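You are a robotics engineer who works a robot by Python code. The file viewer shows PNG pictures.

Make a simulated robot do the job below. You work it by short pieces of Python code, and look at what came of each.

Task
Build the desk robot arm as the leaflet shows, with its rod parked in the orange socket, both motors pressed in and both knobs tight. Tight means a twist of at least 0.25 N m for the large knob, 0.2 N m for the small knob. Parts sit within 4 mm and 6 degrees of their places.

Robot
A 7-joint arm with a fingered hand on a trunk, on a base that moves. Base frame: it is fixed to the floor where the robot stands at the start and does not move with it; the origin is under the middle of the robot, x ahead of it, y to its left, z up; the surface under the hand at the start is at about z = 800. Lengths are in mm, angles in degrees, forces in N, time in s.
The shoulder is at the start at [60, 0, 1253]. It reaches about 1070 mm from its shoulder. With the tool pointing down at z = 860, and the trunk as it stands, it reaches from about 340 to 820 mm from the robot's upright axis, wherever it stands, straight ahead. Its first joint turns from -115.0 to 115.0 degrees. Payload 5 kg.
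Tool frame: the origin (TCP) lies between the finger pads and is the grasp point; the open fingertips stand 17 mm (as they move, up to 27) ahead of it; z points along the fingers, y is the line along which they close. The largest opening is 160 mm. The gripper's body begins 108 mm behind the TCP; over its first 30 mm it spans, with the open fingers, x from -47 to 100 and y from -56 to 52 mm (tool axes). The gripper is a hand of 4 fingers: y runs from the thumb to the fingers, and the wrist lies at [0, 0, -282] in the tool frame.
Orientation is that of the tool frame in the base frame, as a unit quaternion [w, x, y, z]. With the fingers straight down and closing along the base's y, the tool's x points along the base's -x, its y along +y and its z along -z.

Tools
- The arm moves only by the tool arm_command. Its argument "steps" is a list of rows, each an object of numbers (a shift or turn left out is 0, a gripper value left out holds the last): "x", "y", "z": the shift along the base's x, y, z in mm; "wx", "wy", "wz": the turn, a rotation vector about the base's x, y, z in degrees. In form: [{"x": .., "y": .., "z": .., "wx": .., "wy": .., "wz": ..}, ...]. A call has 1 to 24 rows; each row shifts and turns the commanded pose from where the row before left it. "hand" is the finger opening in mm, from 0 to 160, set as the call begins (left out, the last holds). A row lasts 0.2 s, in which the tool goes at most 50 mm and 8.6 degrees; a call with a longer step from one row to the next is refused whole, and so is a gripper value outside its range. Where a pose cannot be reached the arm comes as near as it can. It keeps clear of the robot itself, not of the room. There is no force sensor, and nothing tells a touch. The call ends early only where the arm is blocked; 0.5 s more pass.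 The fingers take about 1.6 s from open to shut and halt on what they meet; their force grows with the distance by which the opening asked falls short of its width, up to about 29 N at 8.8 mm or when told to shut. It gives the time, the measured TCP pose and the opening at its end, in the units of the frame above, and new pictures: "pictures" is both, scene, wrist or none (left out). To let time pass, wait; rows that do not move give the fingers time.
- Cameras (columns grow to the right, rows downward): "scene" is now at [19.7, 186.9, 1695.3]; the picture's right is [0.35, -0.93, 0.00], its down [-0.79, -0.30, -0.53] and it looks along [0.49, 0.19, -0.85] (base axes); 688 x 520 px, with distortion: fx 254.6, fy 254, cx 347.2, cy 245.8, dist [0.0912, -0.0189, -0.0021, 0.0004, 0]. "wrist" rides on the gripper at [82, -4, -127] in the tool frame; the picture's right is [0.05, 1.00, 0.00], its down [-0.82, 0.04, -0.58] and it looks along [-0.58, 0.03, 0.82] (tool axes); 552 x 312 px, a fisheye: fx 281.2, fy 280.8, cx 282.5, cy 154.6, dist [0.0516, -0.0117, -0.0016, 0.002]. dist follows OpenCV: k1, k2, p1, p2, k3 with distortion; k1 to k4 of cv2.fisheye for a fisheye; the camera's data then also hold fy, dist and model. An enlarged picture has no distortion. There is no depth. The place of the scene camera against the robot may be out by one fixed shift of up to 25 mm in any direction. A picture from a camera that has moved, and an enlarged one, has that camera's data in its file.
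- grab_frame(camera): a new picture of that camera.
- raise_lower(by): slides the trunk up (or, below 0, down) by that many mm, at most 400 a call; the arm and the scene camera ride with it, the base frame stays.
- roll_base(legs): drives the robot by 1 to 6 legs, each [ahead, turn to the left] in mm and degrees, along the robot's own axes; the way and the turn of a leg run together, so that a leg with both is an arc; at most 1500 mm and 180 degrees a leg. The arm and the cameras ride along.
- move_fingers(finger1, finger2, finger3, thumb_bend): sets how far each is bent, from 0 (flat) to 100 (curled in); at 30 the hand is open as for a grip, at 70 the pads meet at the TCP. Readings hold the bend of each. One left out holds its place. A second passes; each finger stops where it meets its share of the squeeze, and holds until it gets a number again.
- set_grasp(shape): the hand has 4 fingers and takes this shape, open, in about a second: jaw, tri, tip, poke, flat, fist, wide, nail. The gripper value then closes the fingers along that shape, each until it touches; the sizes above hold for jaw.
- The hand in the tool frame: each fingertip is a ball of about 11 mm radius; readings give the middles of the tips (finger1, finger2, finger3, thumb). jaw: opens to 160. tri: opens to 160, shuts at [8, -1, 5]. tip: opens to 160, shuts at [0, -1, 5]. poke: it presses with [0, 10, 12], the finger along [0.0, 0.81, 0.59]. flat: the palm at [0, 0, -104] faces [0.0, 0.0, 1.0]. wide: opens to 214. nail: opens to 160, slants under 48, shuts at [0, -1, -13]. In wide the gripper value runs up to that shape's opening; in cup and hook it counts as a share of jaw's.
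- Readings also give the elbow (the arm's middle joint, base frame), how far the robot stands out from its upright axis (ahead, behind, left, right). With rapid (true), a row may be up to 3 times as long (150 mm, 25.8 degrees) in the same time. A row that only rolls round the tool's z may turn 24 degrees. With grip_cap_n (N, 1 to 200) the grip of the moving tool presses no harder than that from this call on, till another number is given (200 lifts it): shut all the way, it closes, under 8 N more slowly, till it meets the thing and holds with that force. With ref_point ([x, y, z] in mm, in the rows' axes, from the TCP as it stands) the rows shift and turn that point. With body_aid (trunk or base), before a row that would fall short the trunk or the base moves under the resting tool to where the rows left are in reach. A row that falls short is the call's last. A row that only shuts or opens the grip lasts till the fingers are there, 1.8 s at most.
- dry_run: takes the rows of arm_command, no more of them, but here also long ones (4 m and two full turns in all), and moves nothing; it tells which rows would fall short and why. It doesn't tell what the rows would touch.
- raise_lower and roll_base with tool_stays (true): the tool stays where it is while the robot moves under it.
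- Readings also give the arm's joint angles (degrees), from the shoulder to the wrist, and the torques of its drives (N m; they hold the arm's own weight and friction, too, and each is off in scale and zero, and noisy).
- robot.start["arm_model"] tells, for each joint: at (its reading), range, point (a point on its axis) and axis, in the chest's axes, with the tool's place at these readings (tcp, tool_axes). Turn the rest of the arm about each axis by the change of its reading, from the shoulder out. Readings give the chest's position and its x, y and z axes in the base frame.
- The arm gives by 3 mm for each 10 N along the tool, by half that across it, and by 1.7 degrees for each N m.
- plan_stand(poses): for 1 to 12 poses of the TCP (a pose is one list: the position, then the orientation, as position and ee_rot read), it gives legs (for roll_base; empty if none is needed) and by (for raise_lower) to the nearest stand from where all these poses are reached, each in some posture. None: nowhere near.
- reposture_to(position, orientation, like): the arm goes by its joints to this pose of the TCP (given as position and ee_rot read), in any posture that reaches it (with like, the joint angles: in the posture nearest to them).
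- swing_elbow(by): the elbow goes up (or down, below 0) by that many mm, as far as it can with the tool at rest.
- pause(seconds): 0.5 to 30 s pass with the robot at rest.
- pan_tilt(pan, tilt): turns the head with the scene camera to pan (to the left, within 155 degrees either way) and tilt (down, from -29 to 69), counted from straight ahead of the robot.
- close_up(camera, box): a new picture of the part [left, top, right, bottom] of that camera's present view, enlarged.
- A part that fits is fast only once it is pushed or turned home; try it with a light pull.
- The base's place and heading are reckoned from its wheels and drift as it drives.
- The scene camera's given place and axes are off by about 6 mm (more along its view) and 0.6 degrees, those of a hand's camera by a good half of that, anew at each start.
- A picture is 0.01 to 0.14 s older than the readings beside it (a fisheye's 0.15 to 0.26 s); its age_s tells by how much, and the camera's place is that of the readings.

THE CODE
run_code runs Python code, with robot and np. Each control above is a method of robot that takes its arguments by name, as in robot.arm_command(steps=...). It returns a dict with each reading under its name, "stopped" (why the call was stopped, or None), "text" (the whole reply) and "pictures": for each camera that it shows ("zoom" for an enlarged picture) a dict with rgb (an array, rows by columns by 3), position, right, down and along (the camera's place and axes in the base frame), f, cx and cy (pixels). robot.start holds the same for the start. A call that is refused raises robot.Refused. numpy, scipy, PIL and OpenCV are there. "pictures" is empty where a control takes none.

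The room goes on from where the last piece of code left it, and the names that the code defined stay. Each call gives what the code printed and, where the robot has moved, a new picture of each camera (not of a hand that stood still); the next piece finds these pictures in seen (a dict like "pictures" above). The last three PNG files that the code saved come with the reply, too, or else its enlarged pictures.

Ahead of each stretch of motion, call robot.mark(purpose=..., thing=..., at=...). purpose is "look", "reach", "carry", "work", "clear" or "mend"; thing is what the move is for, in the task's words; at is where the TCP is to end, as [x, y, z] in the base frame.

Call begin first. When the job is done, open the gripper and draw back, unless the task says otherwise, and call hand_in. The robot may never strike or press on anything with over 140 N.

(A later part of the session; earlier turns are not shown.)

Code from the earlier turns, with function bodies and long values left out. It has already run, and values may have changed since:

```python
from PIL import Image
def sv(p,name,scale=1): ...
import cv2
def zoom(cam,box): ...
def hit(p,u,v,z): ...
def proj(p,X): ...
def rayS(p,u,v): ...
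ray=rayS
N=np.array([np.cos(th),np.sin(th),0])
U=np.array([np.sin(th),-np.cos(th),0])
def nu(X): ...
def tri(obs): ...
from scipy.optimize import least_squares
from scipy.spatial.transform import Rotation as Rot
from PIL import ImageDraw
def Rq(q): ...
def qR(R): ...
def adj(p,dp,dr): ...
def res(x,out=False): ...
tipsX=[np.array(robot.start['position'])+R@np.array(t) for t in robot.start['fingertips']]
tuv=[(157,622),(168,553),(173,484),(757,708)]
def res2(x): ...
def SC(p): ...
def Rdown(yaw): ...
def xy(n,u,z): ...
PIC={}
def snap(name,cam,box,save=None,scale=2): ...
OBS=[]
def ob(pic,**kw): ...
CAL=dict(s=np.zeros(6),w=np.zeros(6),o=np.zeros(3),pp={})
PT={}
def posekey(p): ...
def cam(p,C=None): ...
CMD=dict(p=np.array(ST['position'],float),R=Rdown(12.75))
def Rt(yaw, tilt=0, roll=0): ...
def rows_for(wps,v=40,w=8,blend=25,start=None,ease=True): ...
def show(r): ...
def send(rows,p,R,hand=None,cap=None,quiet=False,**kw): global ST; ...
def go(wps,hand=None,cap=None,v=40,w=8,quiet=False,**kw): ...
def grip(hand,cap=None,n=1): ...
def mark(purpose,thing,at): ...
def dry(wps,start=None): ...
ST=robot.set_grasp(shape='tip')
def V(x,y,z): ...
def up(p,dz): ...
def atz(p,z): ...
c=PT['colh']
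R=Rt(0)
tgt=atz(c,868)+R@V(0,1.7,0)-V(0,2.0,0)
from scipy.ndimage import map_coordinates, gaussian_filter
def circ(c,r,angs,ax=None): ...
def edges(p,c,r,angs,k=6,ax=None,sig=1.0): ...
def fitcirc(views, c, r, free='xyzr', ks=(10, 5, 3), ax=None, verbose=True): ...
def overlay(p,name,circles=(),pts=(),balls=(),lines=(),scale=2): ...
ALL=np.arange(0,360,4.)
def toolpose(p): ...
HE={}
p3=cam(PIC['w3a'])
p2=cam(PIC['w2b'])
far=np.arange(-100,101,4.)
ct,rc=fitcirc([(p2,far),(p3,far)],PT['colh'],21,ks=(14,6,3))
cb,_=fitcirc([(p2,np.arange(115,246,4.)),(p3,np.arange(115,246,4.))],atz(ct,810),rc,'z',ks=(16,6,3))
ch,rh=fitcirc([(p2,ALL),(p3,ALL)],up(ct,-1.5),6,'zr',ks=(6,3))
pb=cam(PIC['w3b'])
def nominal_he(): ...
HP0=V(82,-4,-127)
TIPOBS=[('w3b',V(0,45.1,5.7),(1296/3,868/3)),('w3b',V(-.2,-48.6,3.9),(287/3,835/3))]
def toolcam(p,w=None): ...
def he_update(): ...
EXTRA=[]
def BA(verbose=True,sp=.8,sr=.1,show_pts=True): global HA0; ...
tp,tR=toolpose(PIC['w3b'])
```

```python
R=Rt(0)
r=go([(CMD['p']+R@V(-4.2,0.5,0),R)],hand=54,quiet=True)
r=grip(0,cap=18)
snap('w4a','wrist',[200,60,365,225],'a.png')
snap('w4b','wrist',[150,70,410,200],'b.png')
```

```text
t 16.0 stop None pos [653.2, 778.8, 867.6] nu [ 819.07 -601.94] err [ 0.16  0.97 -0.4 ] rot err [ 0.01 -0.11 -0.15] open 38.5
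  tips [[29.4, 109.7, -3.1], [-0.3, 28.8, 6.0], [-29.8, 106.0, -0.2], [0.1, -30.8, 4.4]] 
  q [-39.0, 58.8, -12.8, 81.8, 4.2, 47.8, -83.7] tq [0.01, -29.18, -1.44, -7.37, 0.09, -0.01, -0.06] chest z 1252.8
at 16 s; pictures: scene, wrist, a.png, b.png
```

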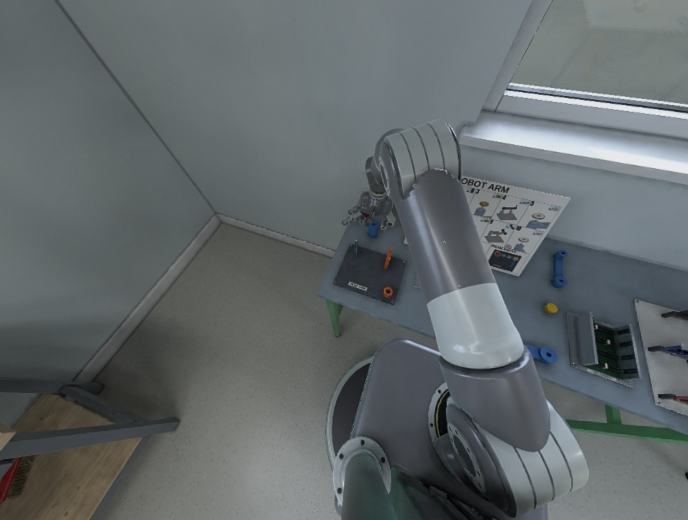

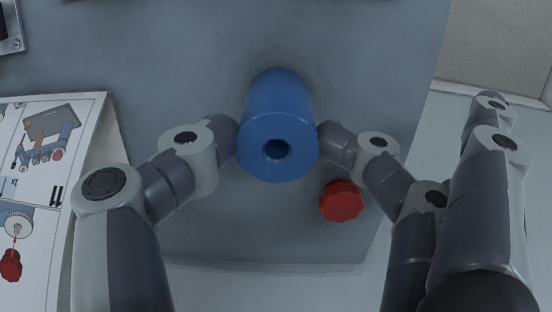

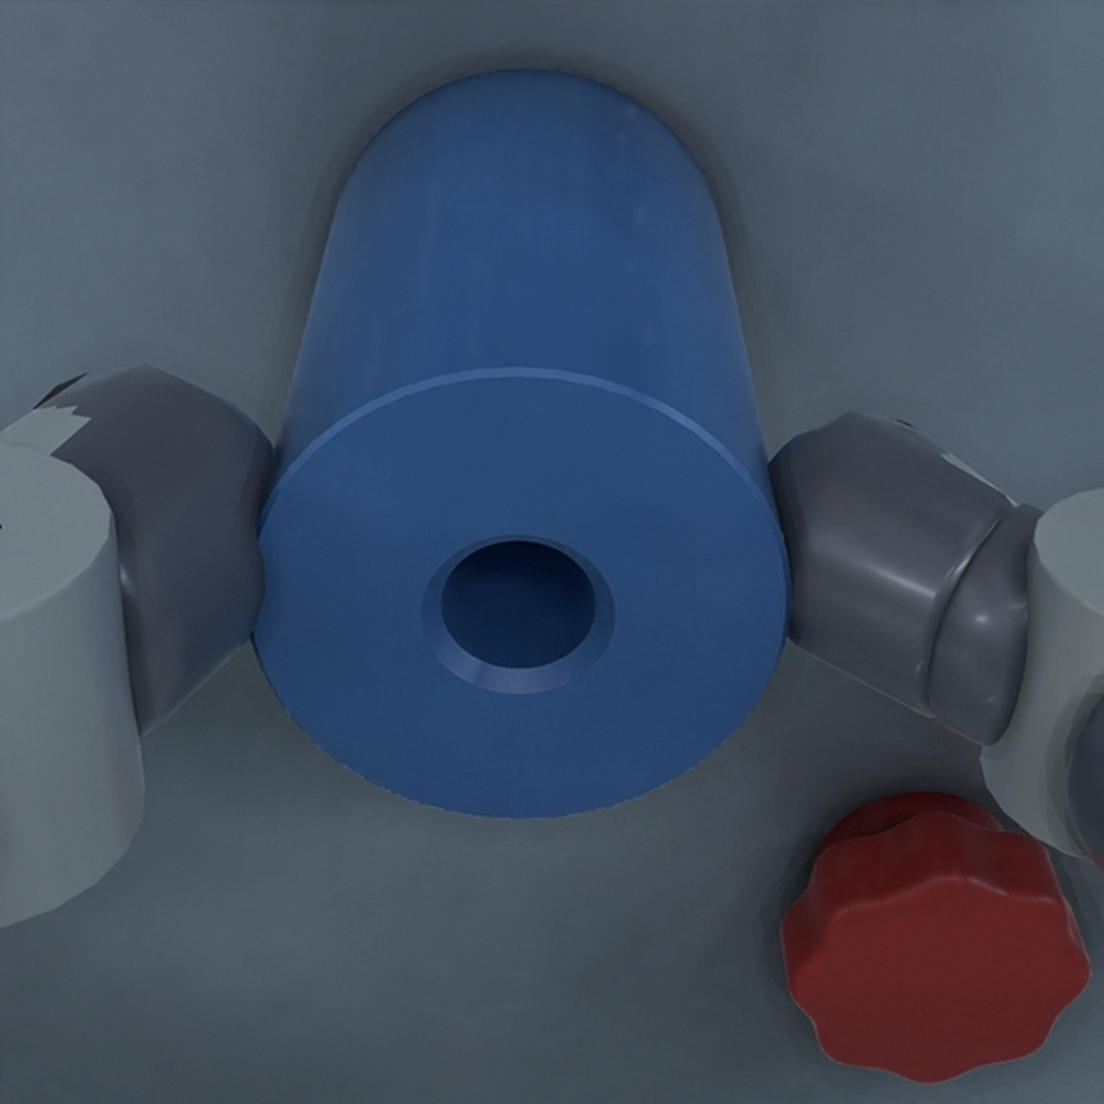

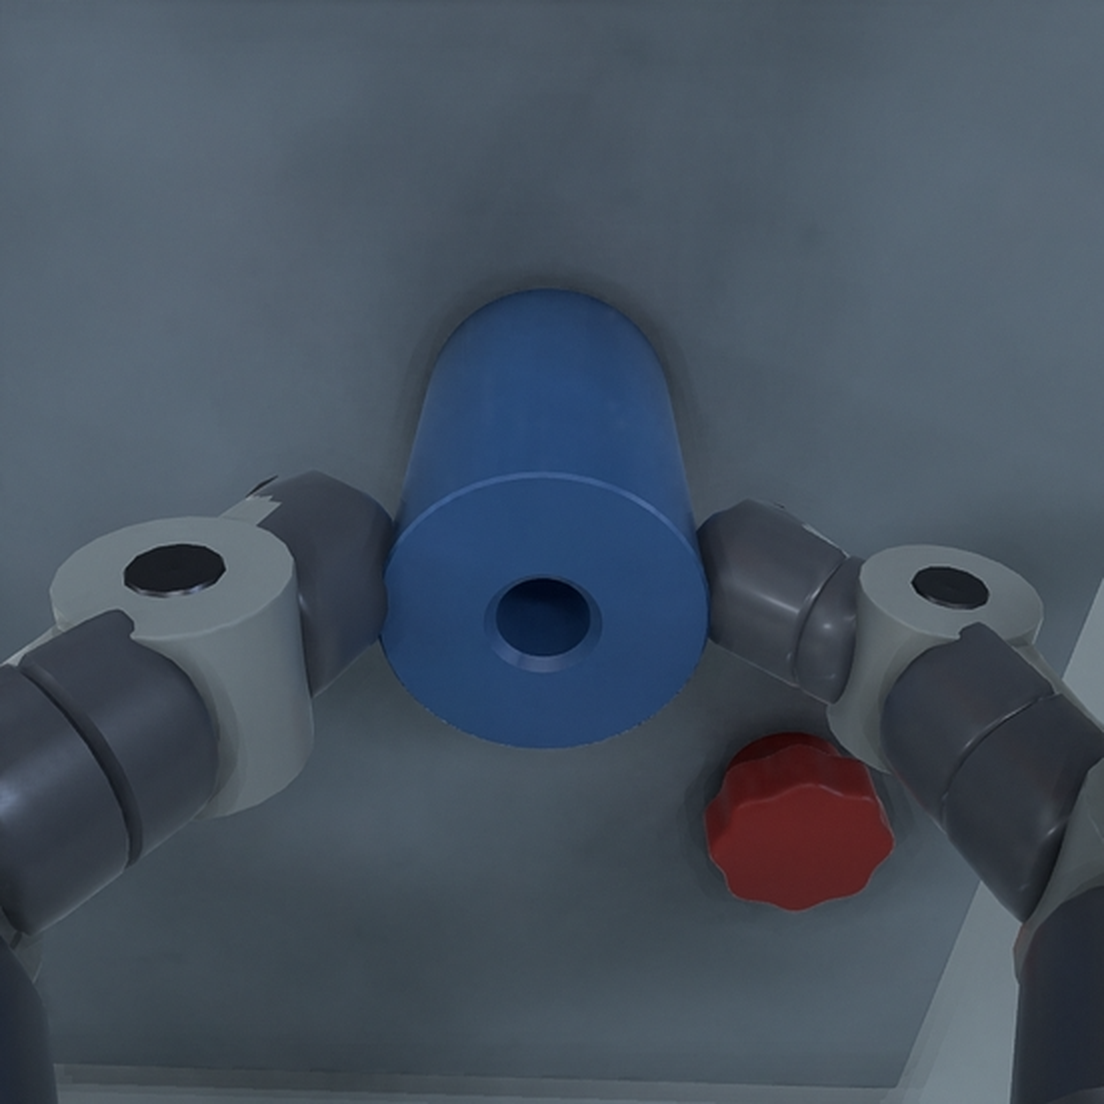

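```python
def inhand(name,c0,r,angs,free='xyz',ks=(14,6,3),ax=None):
    # fit a circle that is level in the room, in the pose of picture name; returns the centre in the tool frame
    tp,tR=toolpose(PIC[name]); c,r_=fitcirc([(cam(PIC[name]),angs)],tp+tR@c0,r,free,ks,ax,verbose=False); return tR.T@(c-tp),r_
ctt,_=inhand('w4a',V(0,-1,-7),21.8,far); print('top in tool',ctt)
cbt,_=inhand('w4a',V(ctt[0],ctt[1],62),21.8,np.arange(115,246,4.),'xy'); print('bottom in tool',cbt)
R=Rt(0); tgt=atz(PT['post'],1003)-R@V(ctt[0],ctt[1],0)-V(0,1.2,0)
mark('carry','blue column',atz(tgt,877))
p=CMD['p']
r=go([(up(p,20),R,12),(up(p,110)-N*10,R,35),(atz(tgt,1012)+N*50,R,35),(atz(tgt,1010)+N*10,R,25),(tgt,R,12)])
snap('w5a','wrist',[200,60,365,225],'a.png')
snap('w5b','wrist',[225,0,335,110],'b.png')
snap('s5a','scene',[318,205,433,291],'c.png')
```

```text
top in tool [-2.  -0.1 -5.7]
bottom in tool [-0.5 -0.3 62. ]
t 18.4 stop None pos [527.1, 780.8, 1001.4] nu [ 697.03 -633.75] err [ 1.6   2.04 -1.6 ] rot err [-0.01  0.11 -0.15] open 38.5
  tips [[29.7, 106.0, -0.3], [-0.3, 28.8, 6.0], [-29.8, 106.0, -0.2], [0.1, -30.8, 4.4]] 
  q [-52.5, 36.1, -16.3, 102.4, 0.7, 50.7, -75.1] tq [0.5, -23.2, -1.06, -7.99, 0.18, 0.01, -0.06] chest z 1253.2
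at 18 s; pictures: scene, wrist, a.png, b.png, c.png
```

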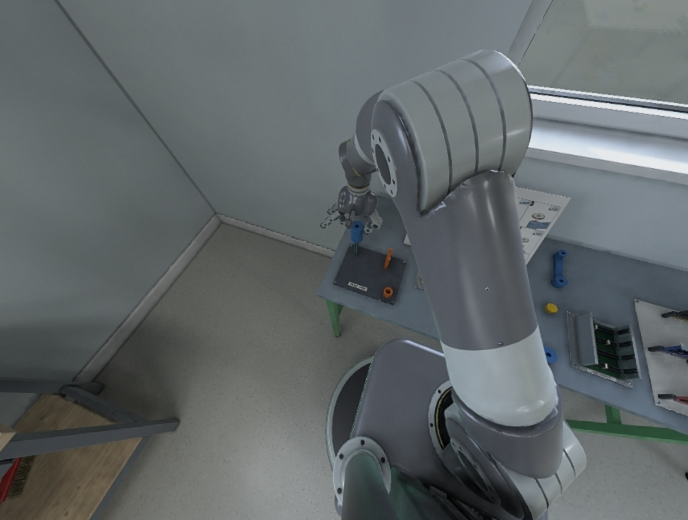

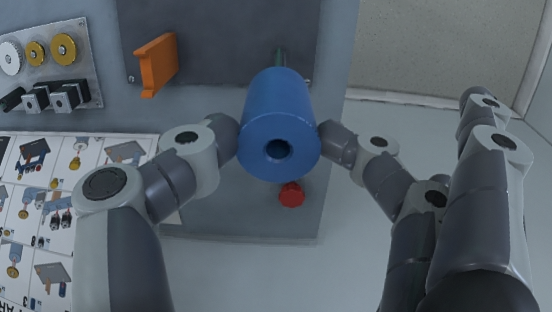

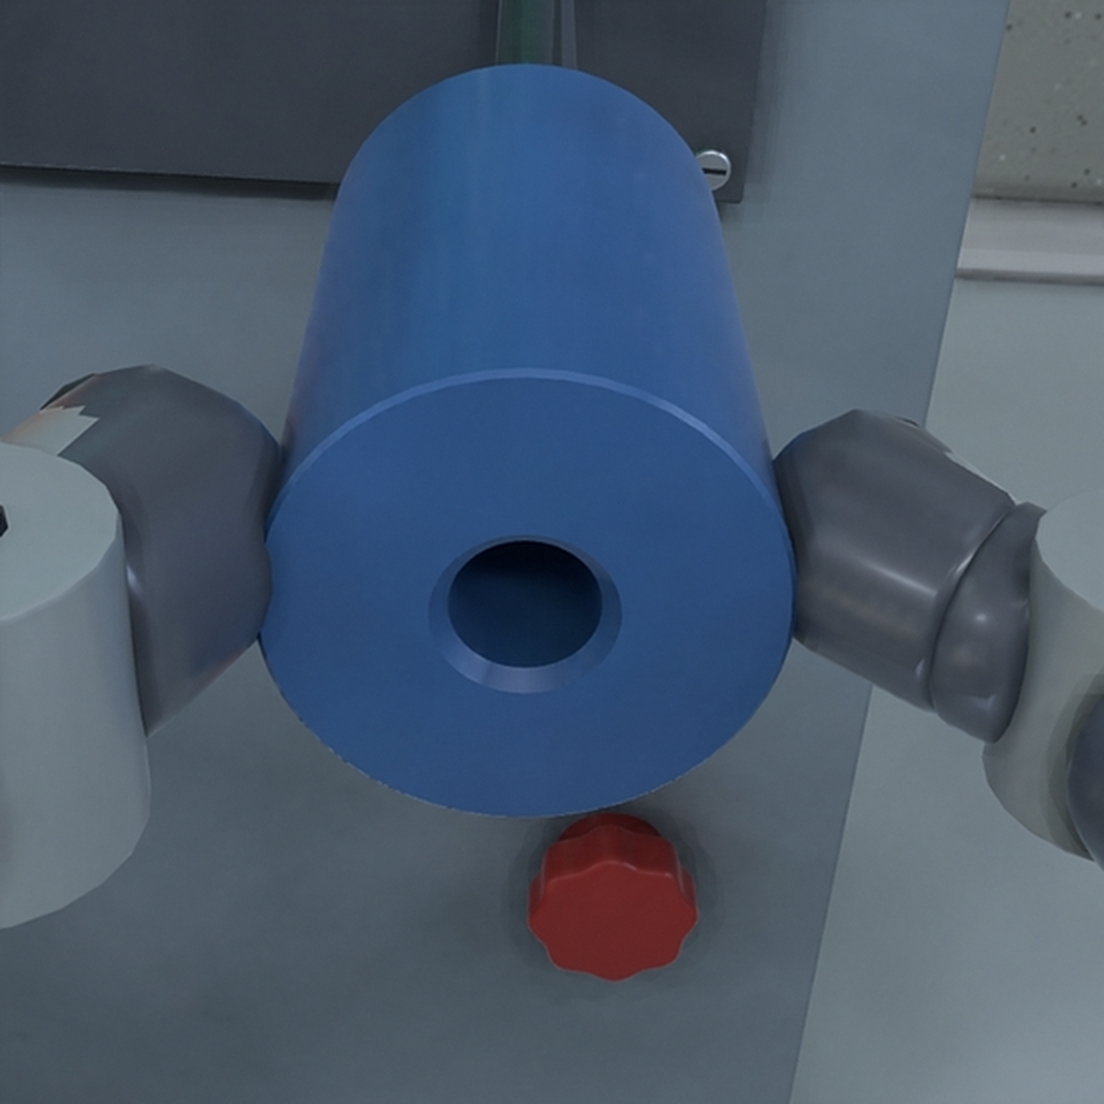

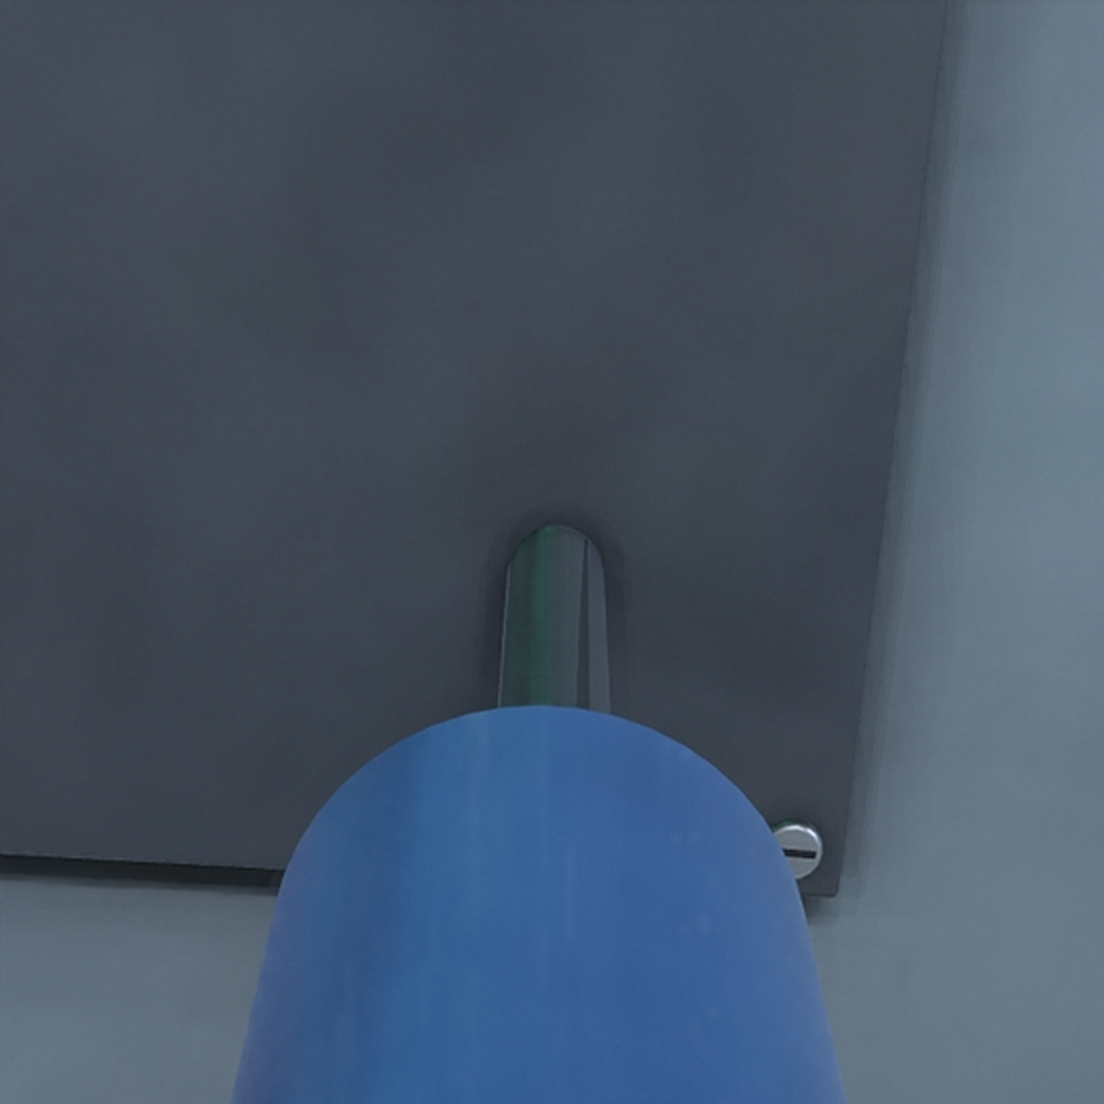

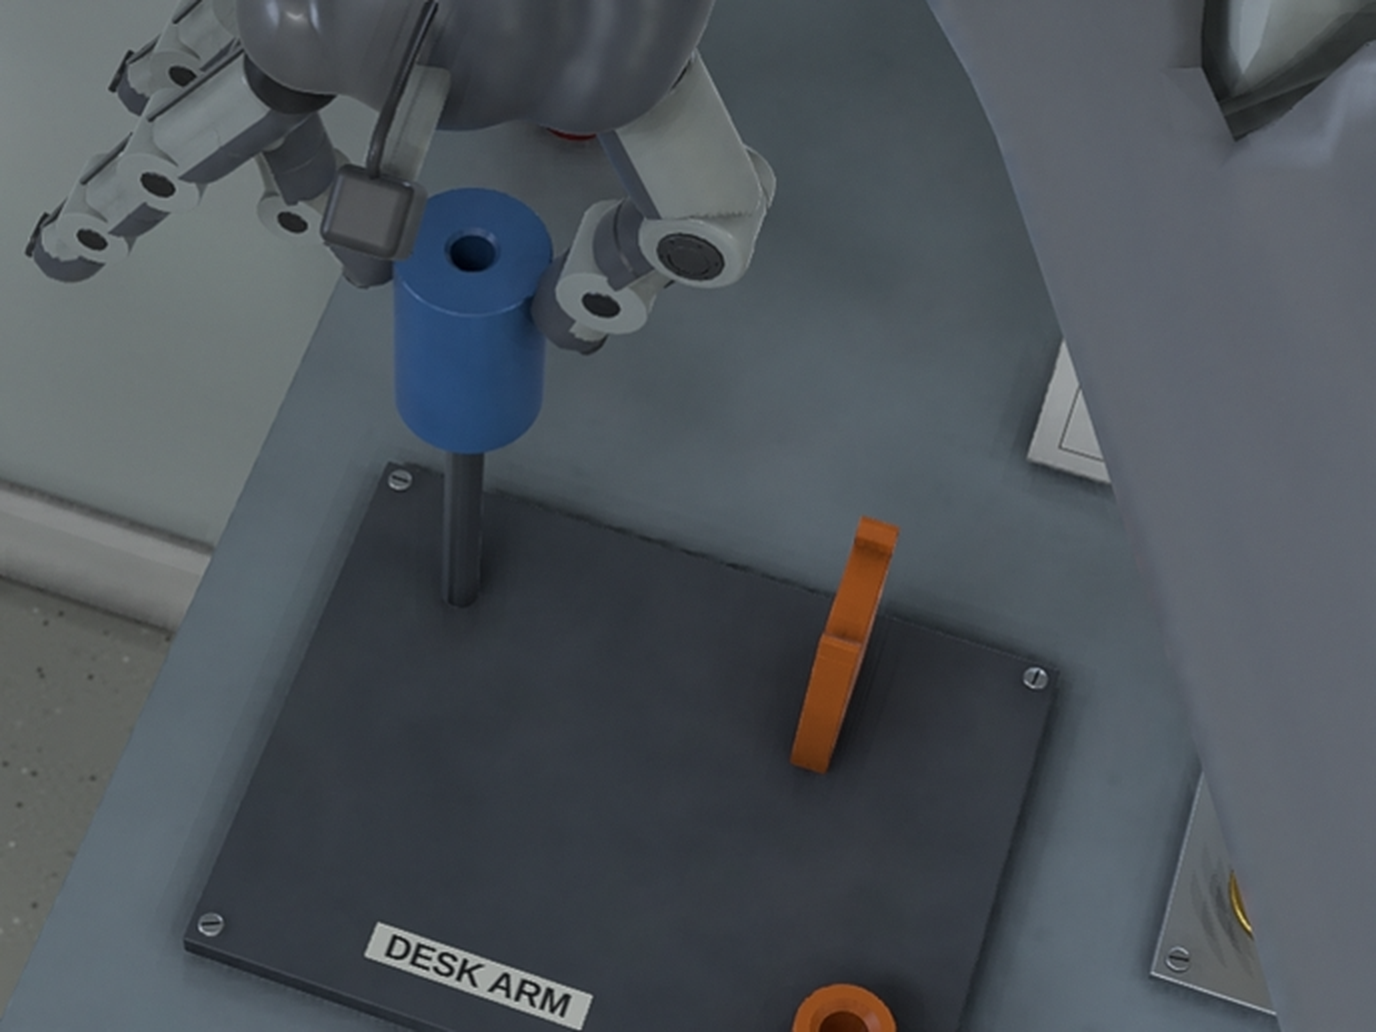

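```python
import time
def projF(p,X):
    X=np.atleast_2d(X)-p['position']; x=X@p['right'];y=X@p['down'];z=X@p['along']; r=np.hypot(x,y); t=np.arctan2(r,z); k=p['dist']
    td=t*(1+k[0]*t**2+k[1]*t**4+k[2]*t**6+k[3]*t**8); return np.stack([p['cx']+p['f']*td*x/r,p['cy']+p['fy']*td*y/r],1)
def wfull():
    p=robot.grab_frame(camera='wrist')['pictures']['wrist']; p['cam']='wrist'; p['st']={k:v for k,v in ST.items() if k not in('pictures','text')}; return p
def boxat(X,size=92,pf=None):
    u,v=projF(cam(pf or wfull()),X)[0]; h=size/2
    u=np.clip(u,h,552-h); v=np.clip(v,h,312-h); return [u-h,v-h,u+h,v+h]
def ortho(p,X,half,res=.1):
    s=np.arange(-half,half+1e-6,res); G=X+s[None,:,None]*U-s[:,None,None]*N; uv=proj(p,G)
    H,W=p['rgb'].shape[:2]
    if uv.min()<0 or uv[...,0].max()>W-1 or uv[...,1].max()>H-1: return None
    return cv2.remap(p['rgb'],uv[...,0].astype(np.float32),uv[...,1].astype(np.float32),cv2.INTER_CUBIC)
TPL={}
def mk_tpl(n,half):
    best=None
    for o in OBS:
        if o[1]!=n: continue
        p=cam(PIC[o[0]]); X=hit(p,o[2],o[3],PT[n][2]); d=X-p['position']; L=np.linalg.norm(d); q=(-d[2]/L)**2/L*(1 if p['cam']=='wrist' else .8)
        t=ortho(p,X,half)
        if t is not None and(best is None or q>best[0]): best=(q,t,half,o[0])
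    TPL[n]=best[1:]
for n in('pFL','pFR','pBL','pBR','tFL','tFR','tBL','tBR'): mk_tpl(n,4.2)
for n in('m1','m2'): mk_tpl(n,7)
for n in('peg1','peg2','peg3','peg4'): mk_tpl(n,4.5)
def match(p,n,search=3):
    t,half,_=TPL[n]; o=ortho(p,PT[n],half+search)
    if o is None: return None,0
    g=lambda a: gaussian_filter(cv2.cvtColor(a,cv2.COLOR_RGB2GRAY).astype(np.float32),2)
    m=cv2.matchTemplate(g(o),g(t),cv2.TM_CCOEFF_NORMED); i,j=np.unravel_index(np.argmax(m),m.shape)
    if i in(0,m.shape[0]-1) or j in(0,m.shape[1]-1): return None,0
    X=PT[n]+(j*.1-search)*U-(i*.1-search)*N; return proj(p,X),float(m[i,j])
def auto(tag,thr=.72,skip=()):
    pf=wfull(); c=cam(pf); got=[]
    for n in TPL:
        if n in skip: continue
        u,v=projF(c,PT[n])[0]
        if not(6<u<546 and 6<v<306): continue
        k=f'{tag}_{n}'; p=snap(k,'wrist',boxat(PT[n],70,pf)); uv,sc=match(cam(p),n)
        if uv is not None and sc>thr:
            OBS.append((k,n,*uv)); got.append((n,round(sc,2)))
        else: del PIC[k]
    print(tag,got); return pf
def locate(pf,sp=.8,sr=.1):
    key=posekey(pf); O=[o for o in OBS if posekey(PIC[o[0]])==key and o[1] in PT]
    def f(e):
        C=dict(CAL,pp={key:e}); return np.concatenate([(proj(cam(PIC[o[0]],C),PT[o[1]])-np.array(o[2:]))/PIC[o[0]]['f']*1400/.9 for o in O]+[e[:3]/sp,e[3:]/sr])
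    s=least_squares(f,np.zeros(6),loss='soft_l1',f_scale=1.5); CAL['pp'][key]=s.x
    tp,tR=toolpose(pf); print('locate',s.x.round(2).tolist(),'rms',round(float(np.sqrt(np.mean(s.fun[:-6]**2))),2) if O else None,'tool',tp,'tool-cmd',tp-CMD['p'],'rot',np.degrees(Rot.from_matrix(tR@CMD['R'].T).as_rotvec()).round(2).tolist()); return tp,tR
t0=time.time()
pf=auto('w5'); ob('w5b',pBL=(797,851)); ob('w5a',red=(613,916)); ob('w4a',red=(936,978))
tp,tR=locate(pf); print(time.time()-t0)
ctt,_=inhand('w5a',V(-1,0,-7),21.8,far); print('top in tool',ctt,'world',tp+tR@ctt-PT['post'])
cbt,_=inhand('w5a',V(ctt[0],ctt[1],ctt[2]+69),21.8,np.arange(105,256,4.),'xy'); print('bottom in tool',cbt,'world',tp+tR@cbt-PT['post'])
cbt2,_=inhand('w5b',cbt,21.8,np.arange(105,256,4.),'xyz'); print('bottom in tool',cbt2,'world',tp+tR@cbt2-PT['post'])
pb_,rp=fitcirc([(cam(PIC['w5b']),np.arange(110,251,6.)),(cam(PIC['w2a']),np.arange(130,290,6.))],atz(PT['post'],816),5.9,'zr',ks=(8,5,3))
overlay(cam(PIC['w5b']),'a.png',[(pb_,rp),(tp+tR@cbt,21.8)],[PT['pBL'],PT['post'],tp+tR@cbt])
```

```text
w5 [('pBL', 0.79), ('pBR', 0.98), ('tFL', 0.96), ('tBL', 0.95), ('m1', 0.99), ('m2', 0.97), ('peg2', 0.72)]
locate [-0.14, -1.23, 1.63, 0.16, -0.09, -0.07] rms 1.3 tool [ 526.2  779.2 1003.7] tool-cmd [0.7 0.4 0.7] rot [0.0, -0.06, -0.17]
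18.1692852973938
top in tool [-0.4  0.3 -7.3] world [-1.  -0.8 79.8]
bottom in tool [ 0.  -0.3 61.7] world [-1.2 -1.4 10.8]
bottom in tool [ 0.3 -0.3 60.8] world [-1.5 -1.5 11.7]
circle [527.45, 780.3, 814.06] nu [697.25, -633.18] r 5.69 med res 1.00 n 50
at 18 s; pictures: a.png
```

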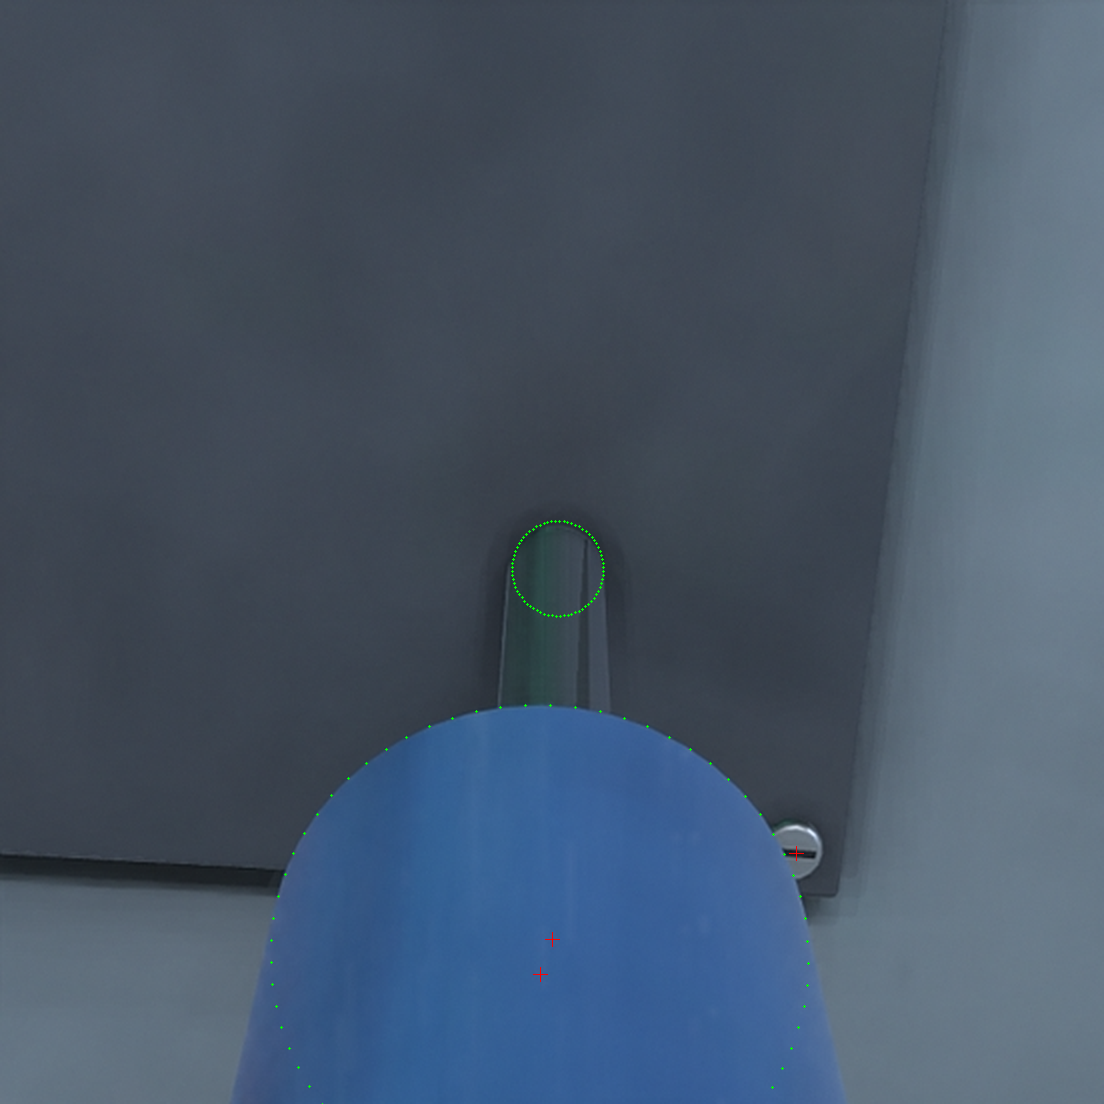

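```python
R=Rt(0); p=CMD['p']+V(1.2,1.2,0)
r=go([(up(p,-5),R,5),(up(p,-20),R,4),(up(p,-38),R,8)])
snap('w6a','wrist',[200,40,365,205],'a.png')
ctt,_=inhand('w6a',V(-.4,.3,-7.3),21.8,far); print('top in tool',ctt)
cbt,_=inhand('w6a',V(ctt[0],ctt[1],ctt[2]+69),21.8,np.arange(105,256,4.),'xy'); print('bottom in tool',cbt)
```

```text
t 20.5 stop None pos [527.2, 780.9, 964.6] nu [ 697.15 -633.82] err [ 0.5   0.94 -0.4 ] rot err [-0.01  0.11 -0.15] open 38.5
  tips [[29.7, 106.0, -0.3], [-0.3, 28.8, 6.0], [-29.8, 106.0, -0.2], [0.1, -30.8, 4.4]] 
  q [-52.1, 40.2, -15.9, 102.3, 4.1, 46.4, -75.7] tq [-0.05, -24.5, -1.66, -7.15, 0.01, -0.09, 0.05] chest z 1253.0
top in tool [-0.4  0.2 -7.2]
bottom in tool [-0.8 -0.  61.8]
at 20 s; pictures: scene, wrist, a.png
```

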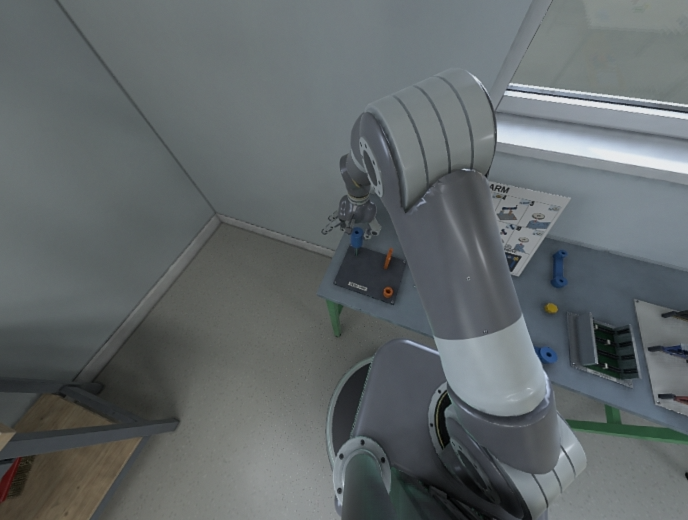

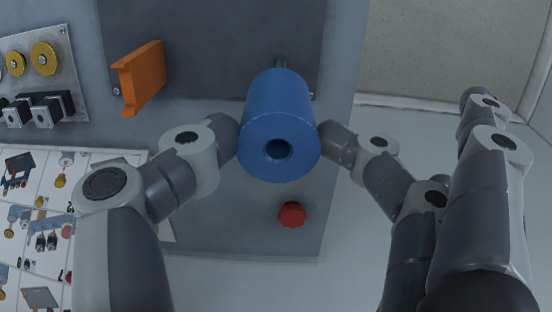

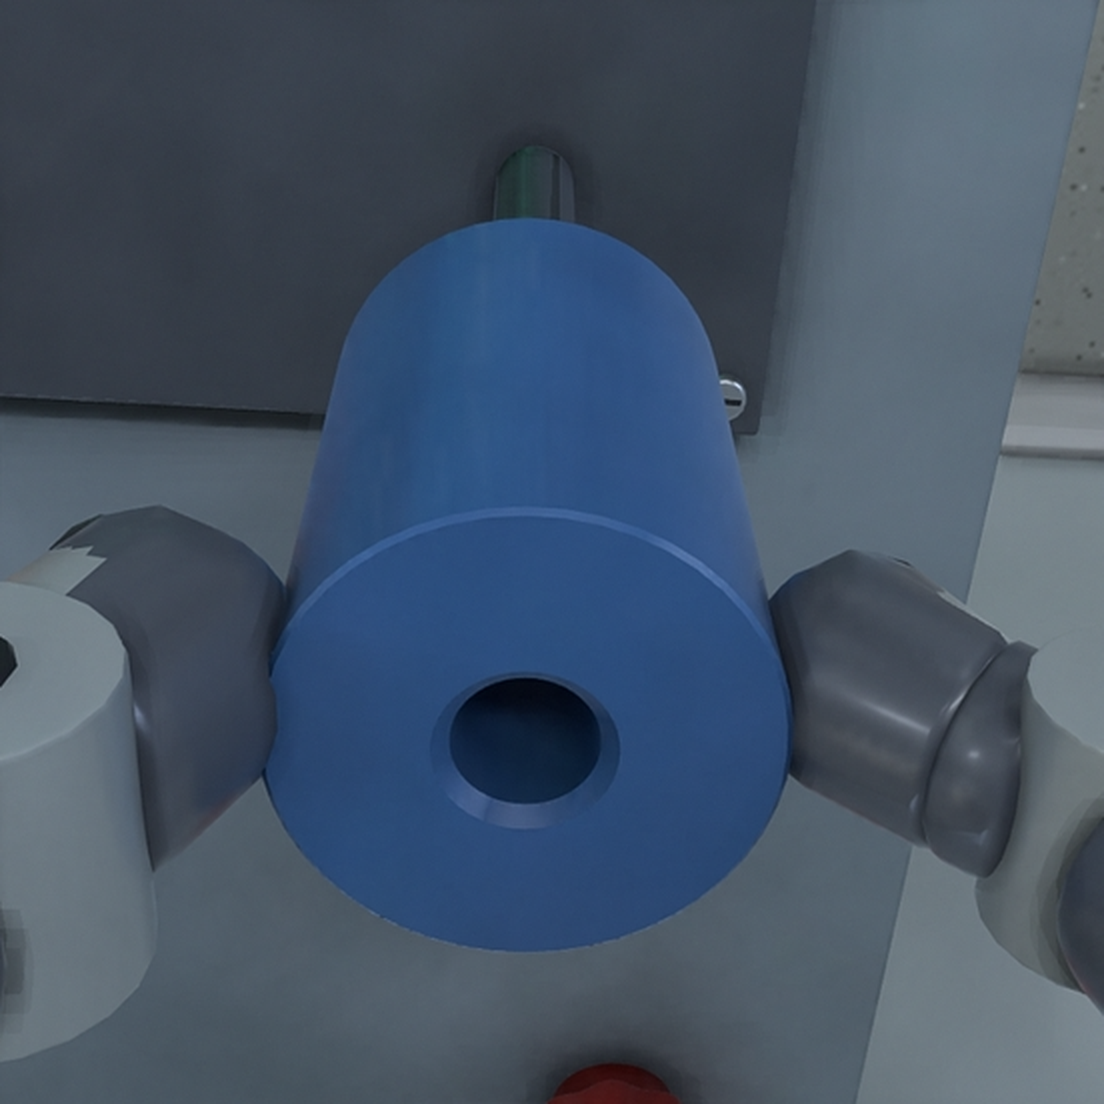

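```python
R=Rt(0); p=CMD['p']+R@V(-.7,.3,0)
r=go([(atz(p,950),R,12),(atz(p,890),R,15),(atz(p,877),R,5)])
snap('w7a','wrist',[200,60,365,225],'a.png')
pf=auto('w7'); tp,tR=locate(pf)
ctt,_=inhand('w7a',V(-.4,.3,-7.3),21.8,far); print('top in tool',ctt,tp+tR@ctt)
snap('s7a','scene',[318,205,433,291],'b.png')
```

```text
t 22.4 stop None pos [527.5, 782.6, 877.0] nu [ 697.84 -635.4 ] err [0.19 2.18 0.  ] rot err [-0.01  0.11 -0.15] open 38.6
  tips [[29.7, 106.0, -0.3], [-0.3, 28.8, 6.0], [-29.8, 106.0, -0.2], [0.1, -30.8, 4.4]] 
  q [-49.1, 49.8, -12.0, 100.4, 8.3, 36.9, -74.3] tq [1.05, -23.71, -1.21, -6.51, 0.14, -0.58, 0.01] chest z 1253.1
w7 [('tBL', 0.82)]
locate [-0.04, -0.75, 0.77, -0.05, -0.02, -0.02] rms 0.1 tool [526.7 780.7 878.4] tool-cmd [-0.6  0.2  1.4] rot [-0.05, -0.04, -0.17]
top in tool [-1.8  0.2 -6.2] [528.3 781.3 884.6]
at 22 s; pictures: scene, wrist, a.png, b.png
```

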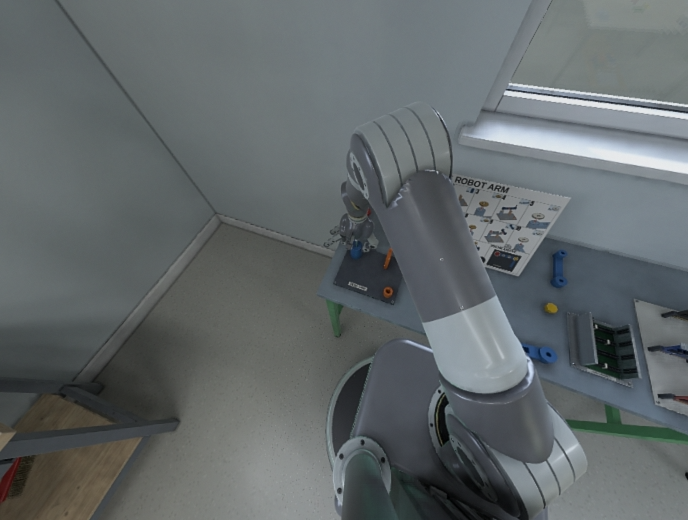

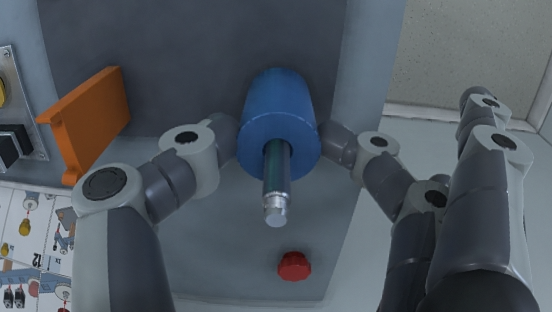

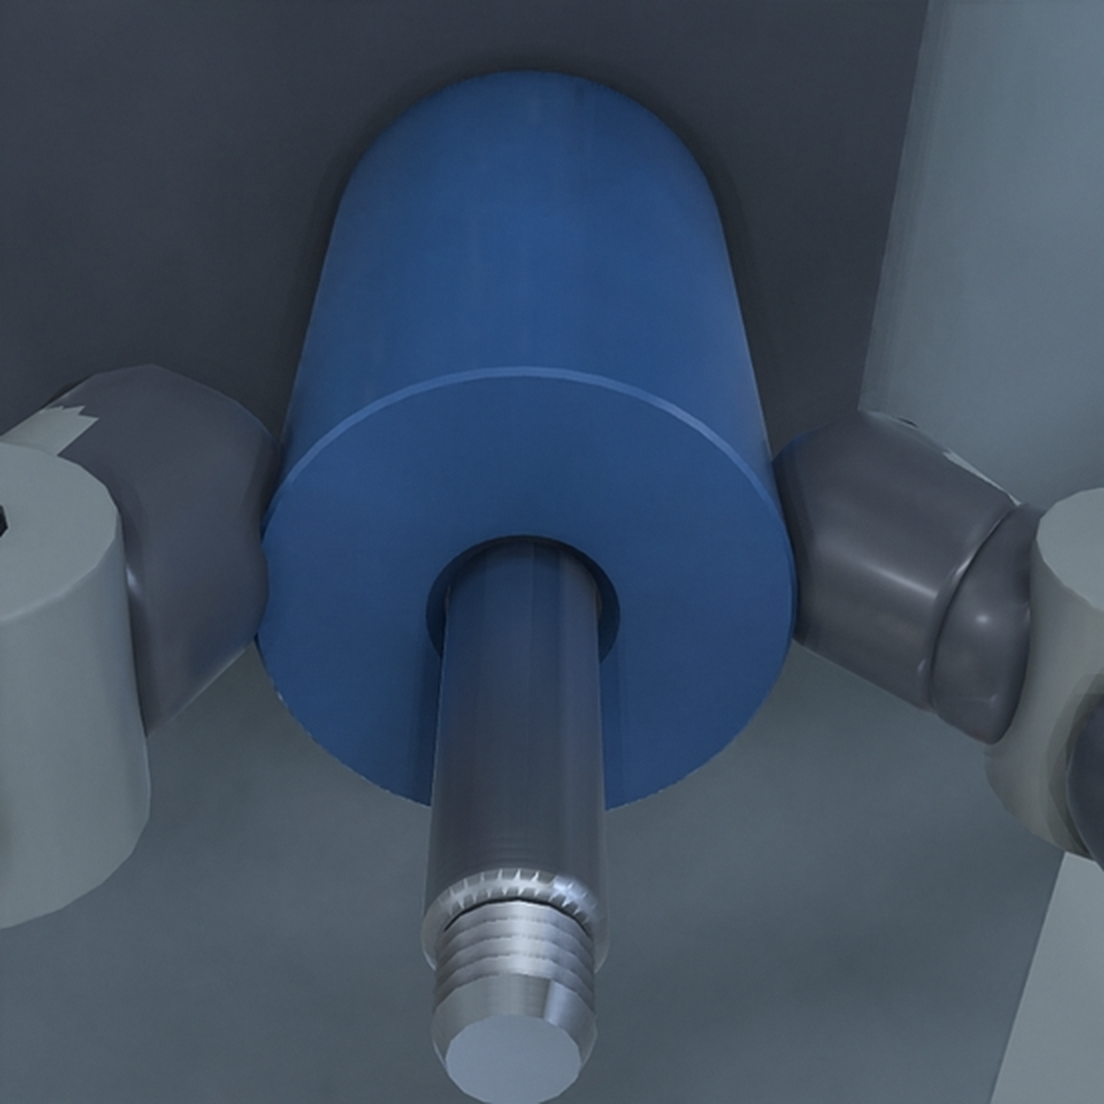

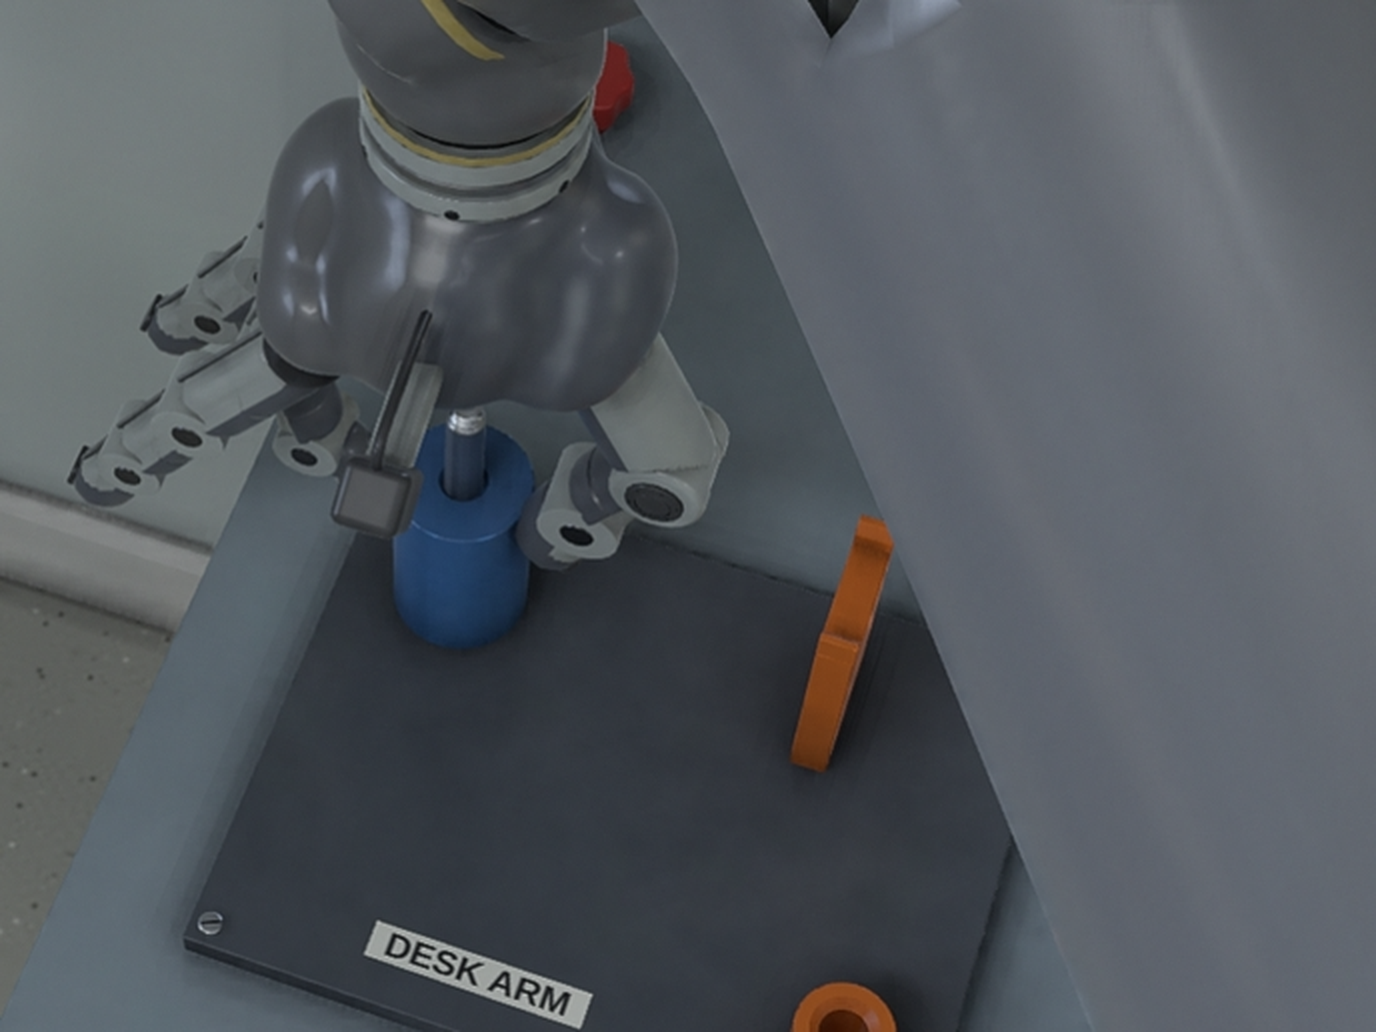

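```python
snap('w7b','wrist',[230,170,322,262])
c,r_=fitcirc([(cam(PIC['w7b']),ALL)],PT['post'],3.7,'xyr',ks=(14,6,3)); OBS.append(('w7b','post',*proj(cam(PIC['w7b']),c)))
OBS[:]=[o for o in OBS if not(o[0] in('w5_pBL','w5_peg2'))]
BA(show_pts=False)
print(PT['post'],PT['peg1'])
def hitx(p,u,v,x):
    o,d=ray(toolcam(p),u,v); return o+d*(x-o[0])/d[0]
pf=wfull()
for n,u,v,x in(('thumbIP',185.5,137,14),('thumbMCP',104,183,15),('f2DIP',379,141,10.5),('f2PIP',436,199,11),('f1DIP',490,103,40.5),('f1PIP',505,142,41)): print(n,hitx(pf,u,v,x))
DISC={}
for n,pg,r0,z0,vs in(('brassL','peg1',21,824,(('w1a',ALL),('w2d',np.arange(-150,-20,4.)))),('brassS','peg2',16.5,824,(('w1a',np.arange(0,150,4.)),('w2d',np.arange(-150,-20,4.)))),('whiteL','peg3',25,826,(('w1c',np.arange(-90,90,4.)),('w2e',np.arange(-150,-20,4.)))),('whiteS','peg4',21,826,(('w1c',np.arange(-90,90,4.)),('w2e',np.arange(-150,-20,4.))))):
    if n=='brassL': vs=(('w1a',np.arange(0,150,4.)),vs[1])
    DISC[n]=fitcirc([(cam(PIC[k]),a) for k,a in vs],atz(PT[pg],z0),r0,ks=(12,6,3))
overlay(cam(PIC['w2d']),'a.png',[DISC['brassL'],DISC['brassS'],(up(DISC['brassL'][0],-3),DISC['brassL'][1])])
overlay(cam(PIC['w2e']),'b.png',[DISC['whiteL'],DISC['whiteS'],(up(DISC['whiteL'][0],-6),DISC['whiteL'][1])])
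print(tri([(cam(PIC['w2d']),872/2,217/2),(cam(PIC['s1b']),251/2,555/2)]),tri([(cam(PIC['w2d']),1043/2,928/2),(cam(PIC['w1a']),788/2,891/2)]))
```

```text
circle [528.36, 781.29, 931.21] nu [698.37, -633.92] r 4.04 med res 0.23 n 89
cost 49.5 n 179
s [-13.82   0.42   2.    -0.83  -0.52   0.36] w [ 2.35  0.17  2.87 -0.07  0.02  0.19] +- [0.53 0.56 1.3  0.12 0.09 0.11]
scene [  19.7  186.9 1695.3] [-1.79 -0.69  0.2  -0.01  0.04 -0.03]
scene [ 111.2  518.  1695.3] [ 1.41  1.14 -0.22  0.02 -0.    0.03]
wrist [ 439.1 -100.9 1270.9] [-0.04  0.29  0.02  0.08  0.1  -0.05]
wrist [ 447.6  757.6 1129.2] [-0.05 -0.17  1.32  0.1  -0.03 -0.08]
wrist [ 447.9  758.3 1004.6] [ 0.08 -0.91 -0.31 -0.04 -0.06  0.06]
wrist [ 472.9  690.3 1148.6] [-0.11  0.99 -0.84 -0.28  0.03  0.13]
wrist [569.7 754.6 995. ] [-0.31  0.36  0.17  0.02 -0.01  0.01]
wrist [573.1 755.6 995. ] [ 0.08  0.02  0.08  0.   -0.   -0.  ]
wrist [ 584.6  329.7 1272.1] [-0.23 -0.77 -0.94  0.05 -0.04 -0.09]
[527.5 780.9 930.9] [575.9 505.8 826.2]
thumbIP [ 14.  -42.  -20.1]
thumbMCP [ 15.  -65.2 -55.2]
f2DIP [ 10.5  49.8 -11.3]
f2PIP [ 11.   62.4 -53.1]
f1DIP [ 40.5 100.7 -18.8]
f1PIP [ 41.   79.2 -56.3]
circle [576.05, 505.83, 823.98] nu [679.46, -355.01] r 21.71 med res 0.11 n 71
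circle [588.9, 450.57, 824.18] nu [678.86, -298.28] r 17.59 med res 0.13 n 71
circle [601.81, 394.08, 825.81] nu [678.02, -240.33] r 25.74 med res 0.35 n 78
circle [615.87, 333.93, 825.98] nu [677.43, -178.57] r 21.69 med res 0.30 n 78
(array([533.4, 533.2, 809.2]), [0.6, 0.6]) (array([656.7, 562.5, 810.6]), [0.0, 0.0])
at 22 s; pictures: a.png, b.png
```

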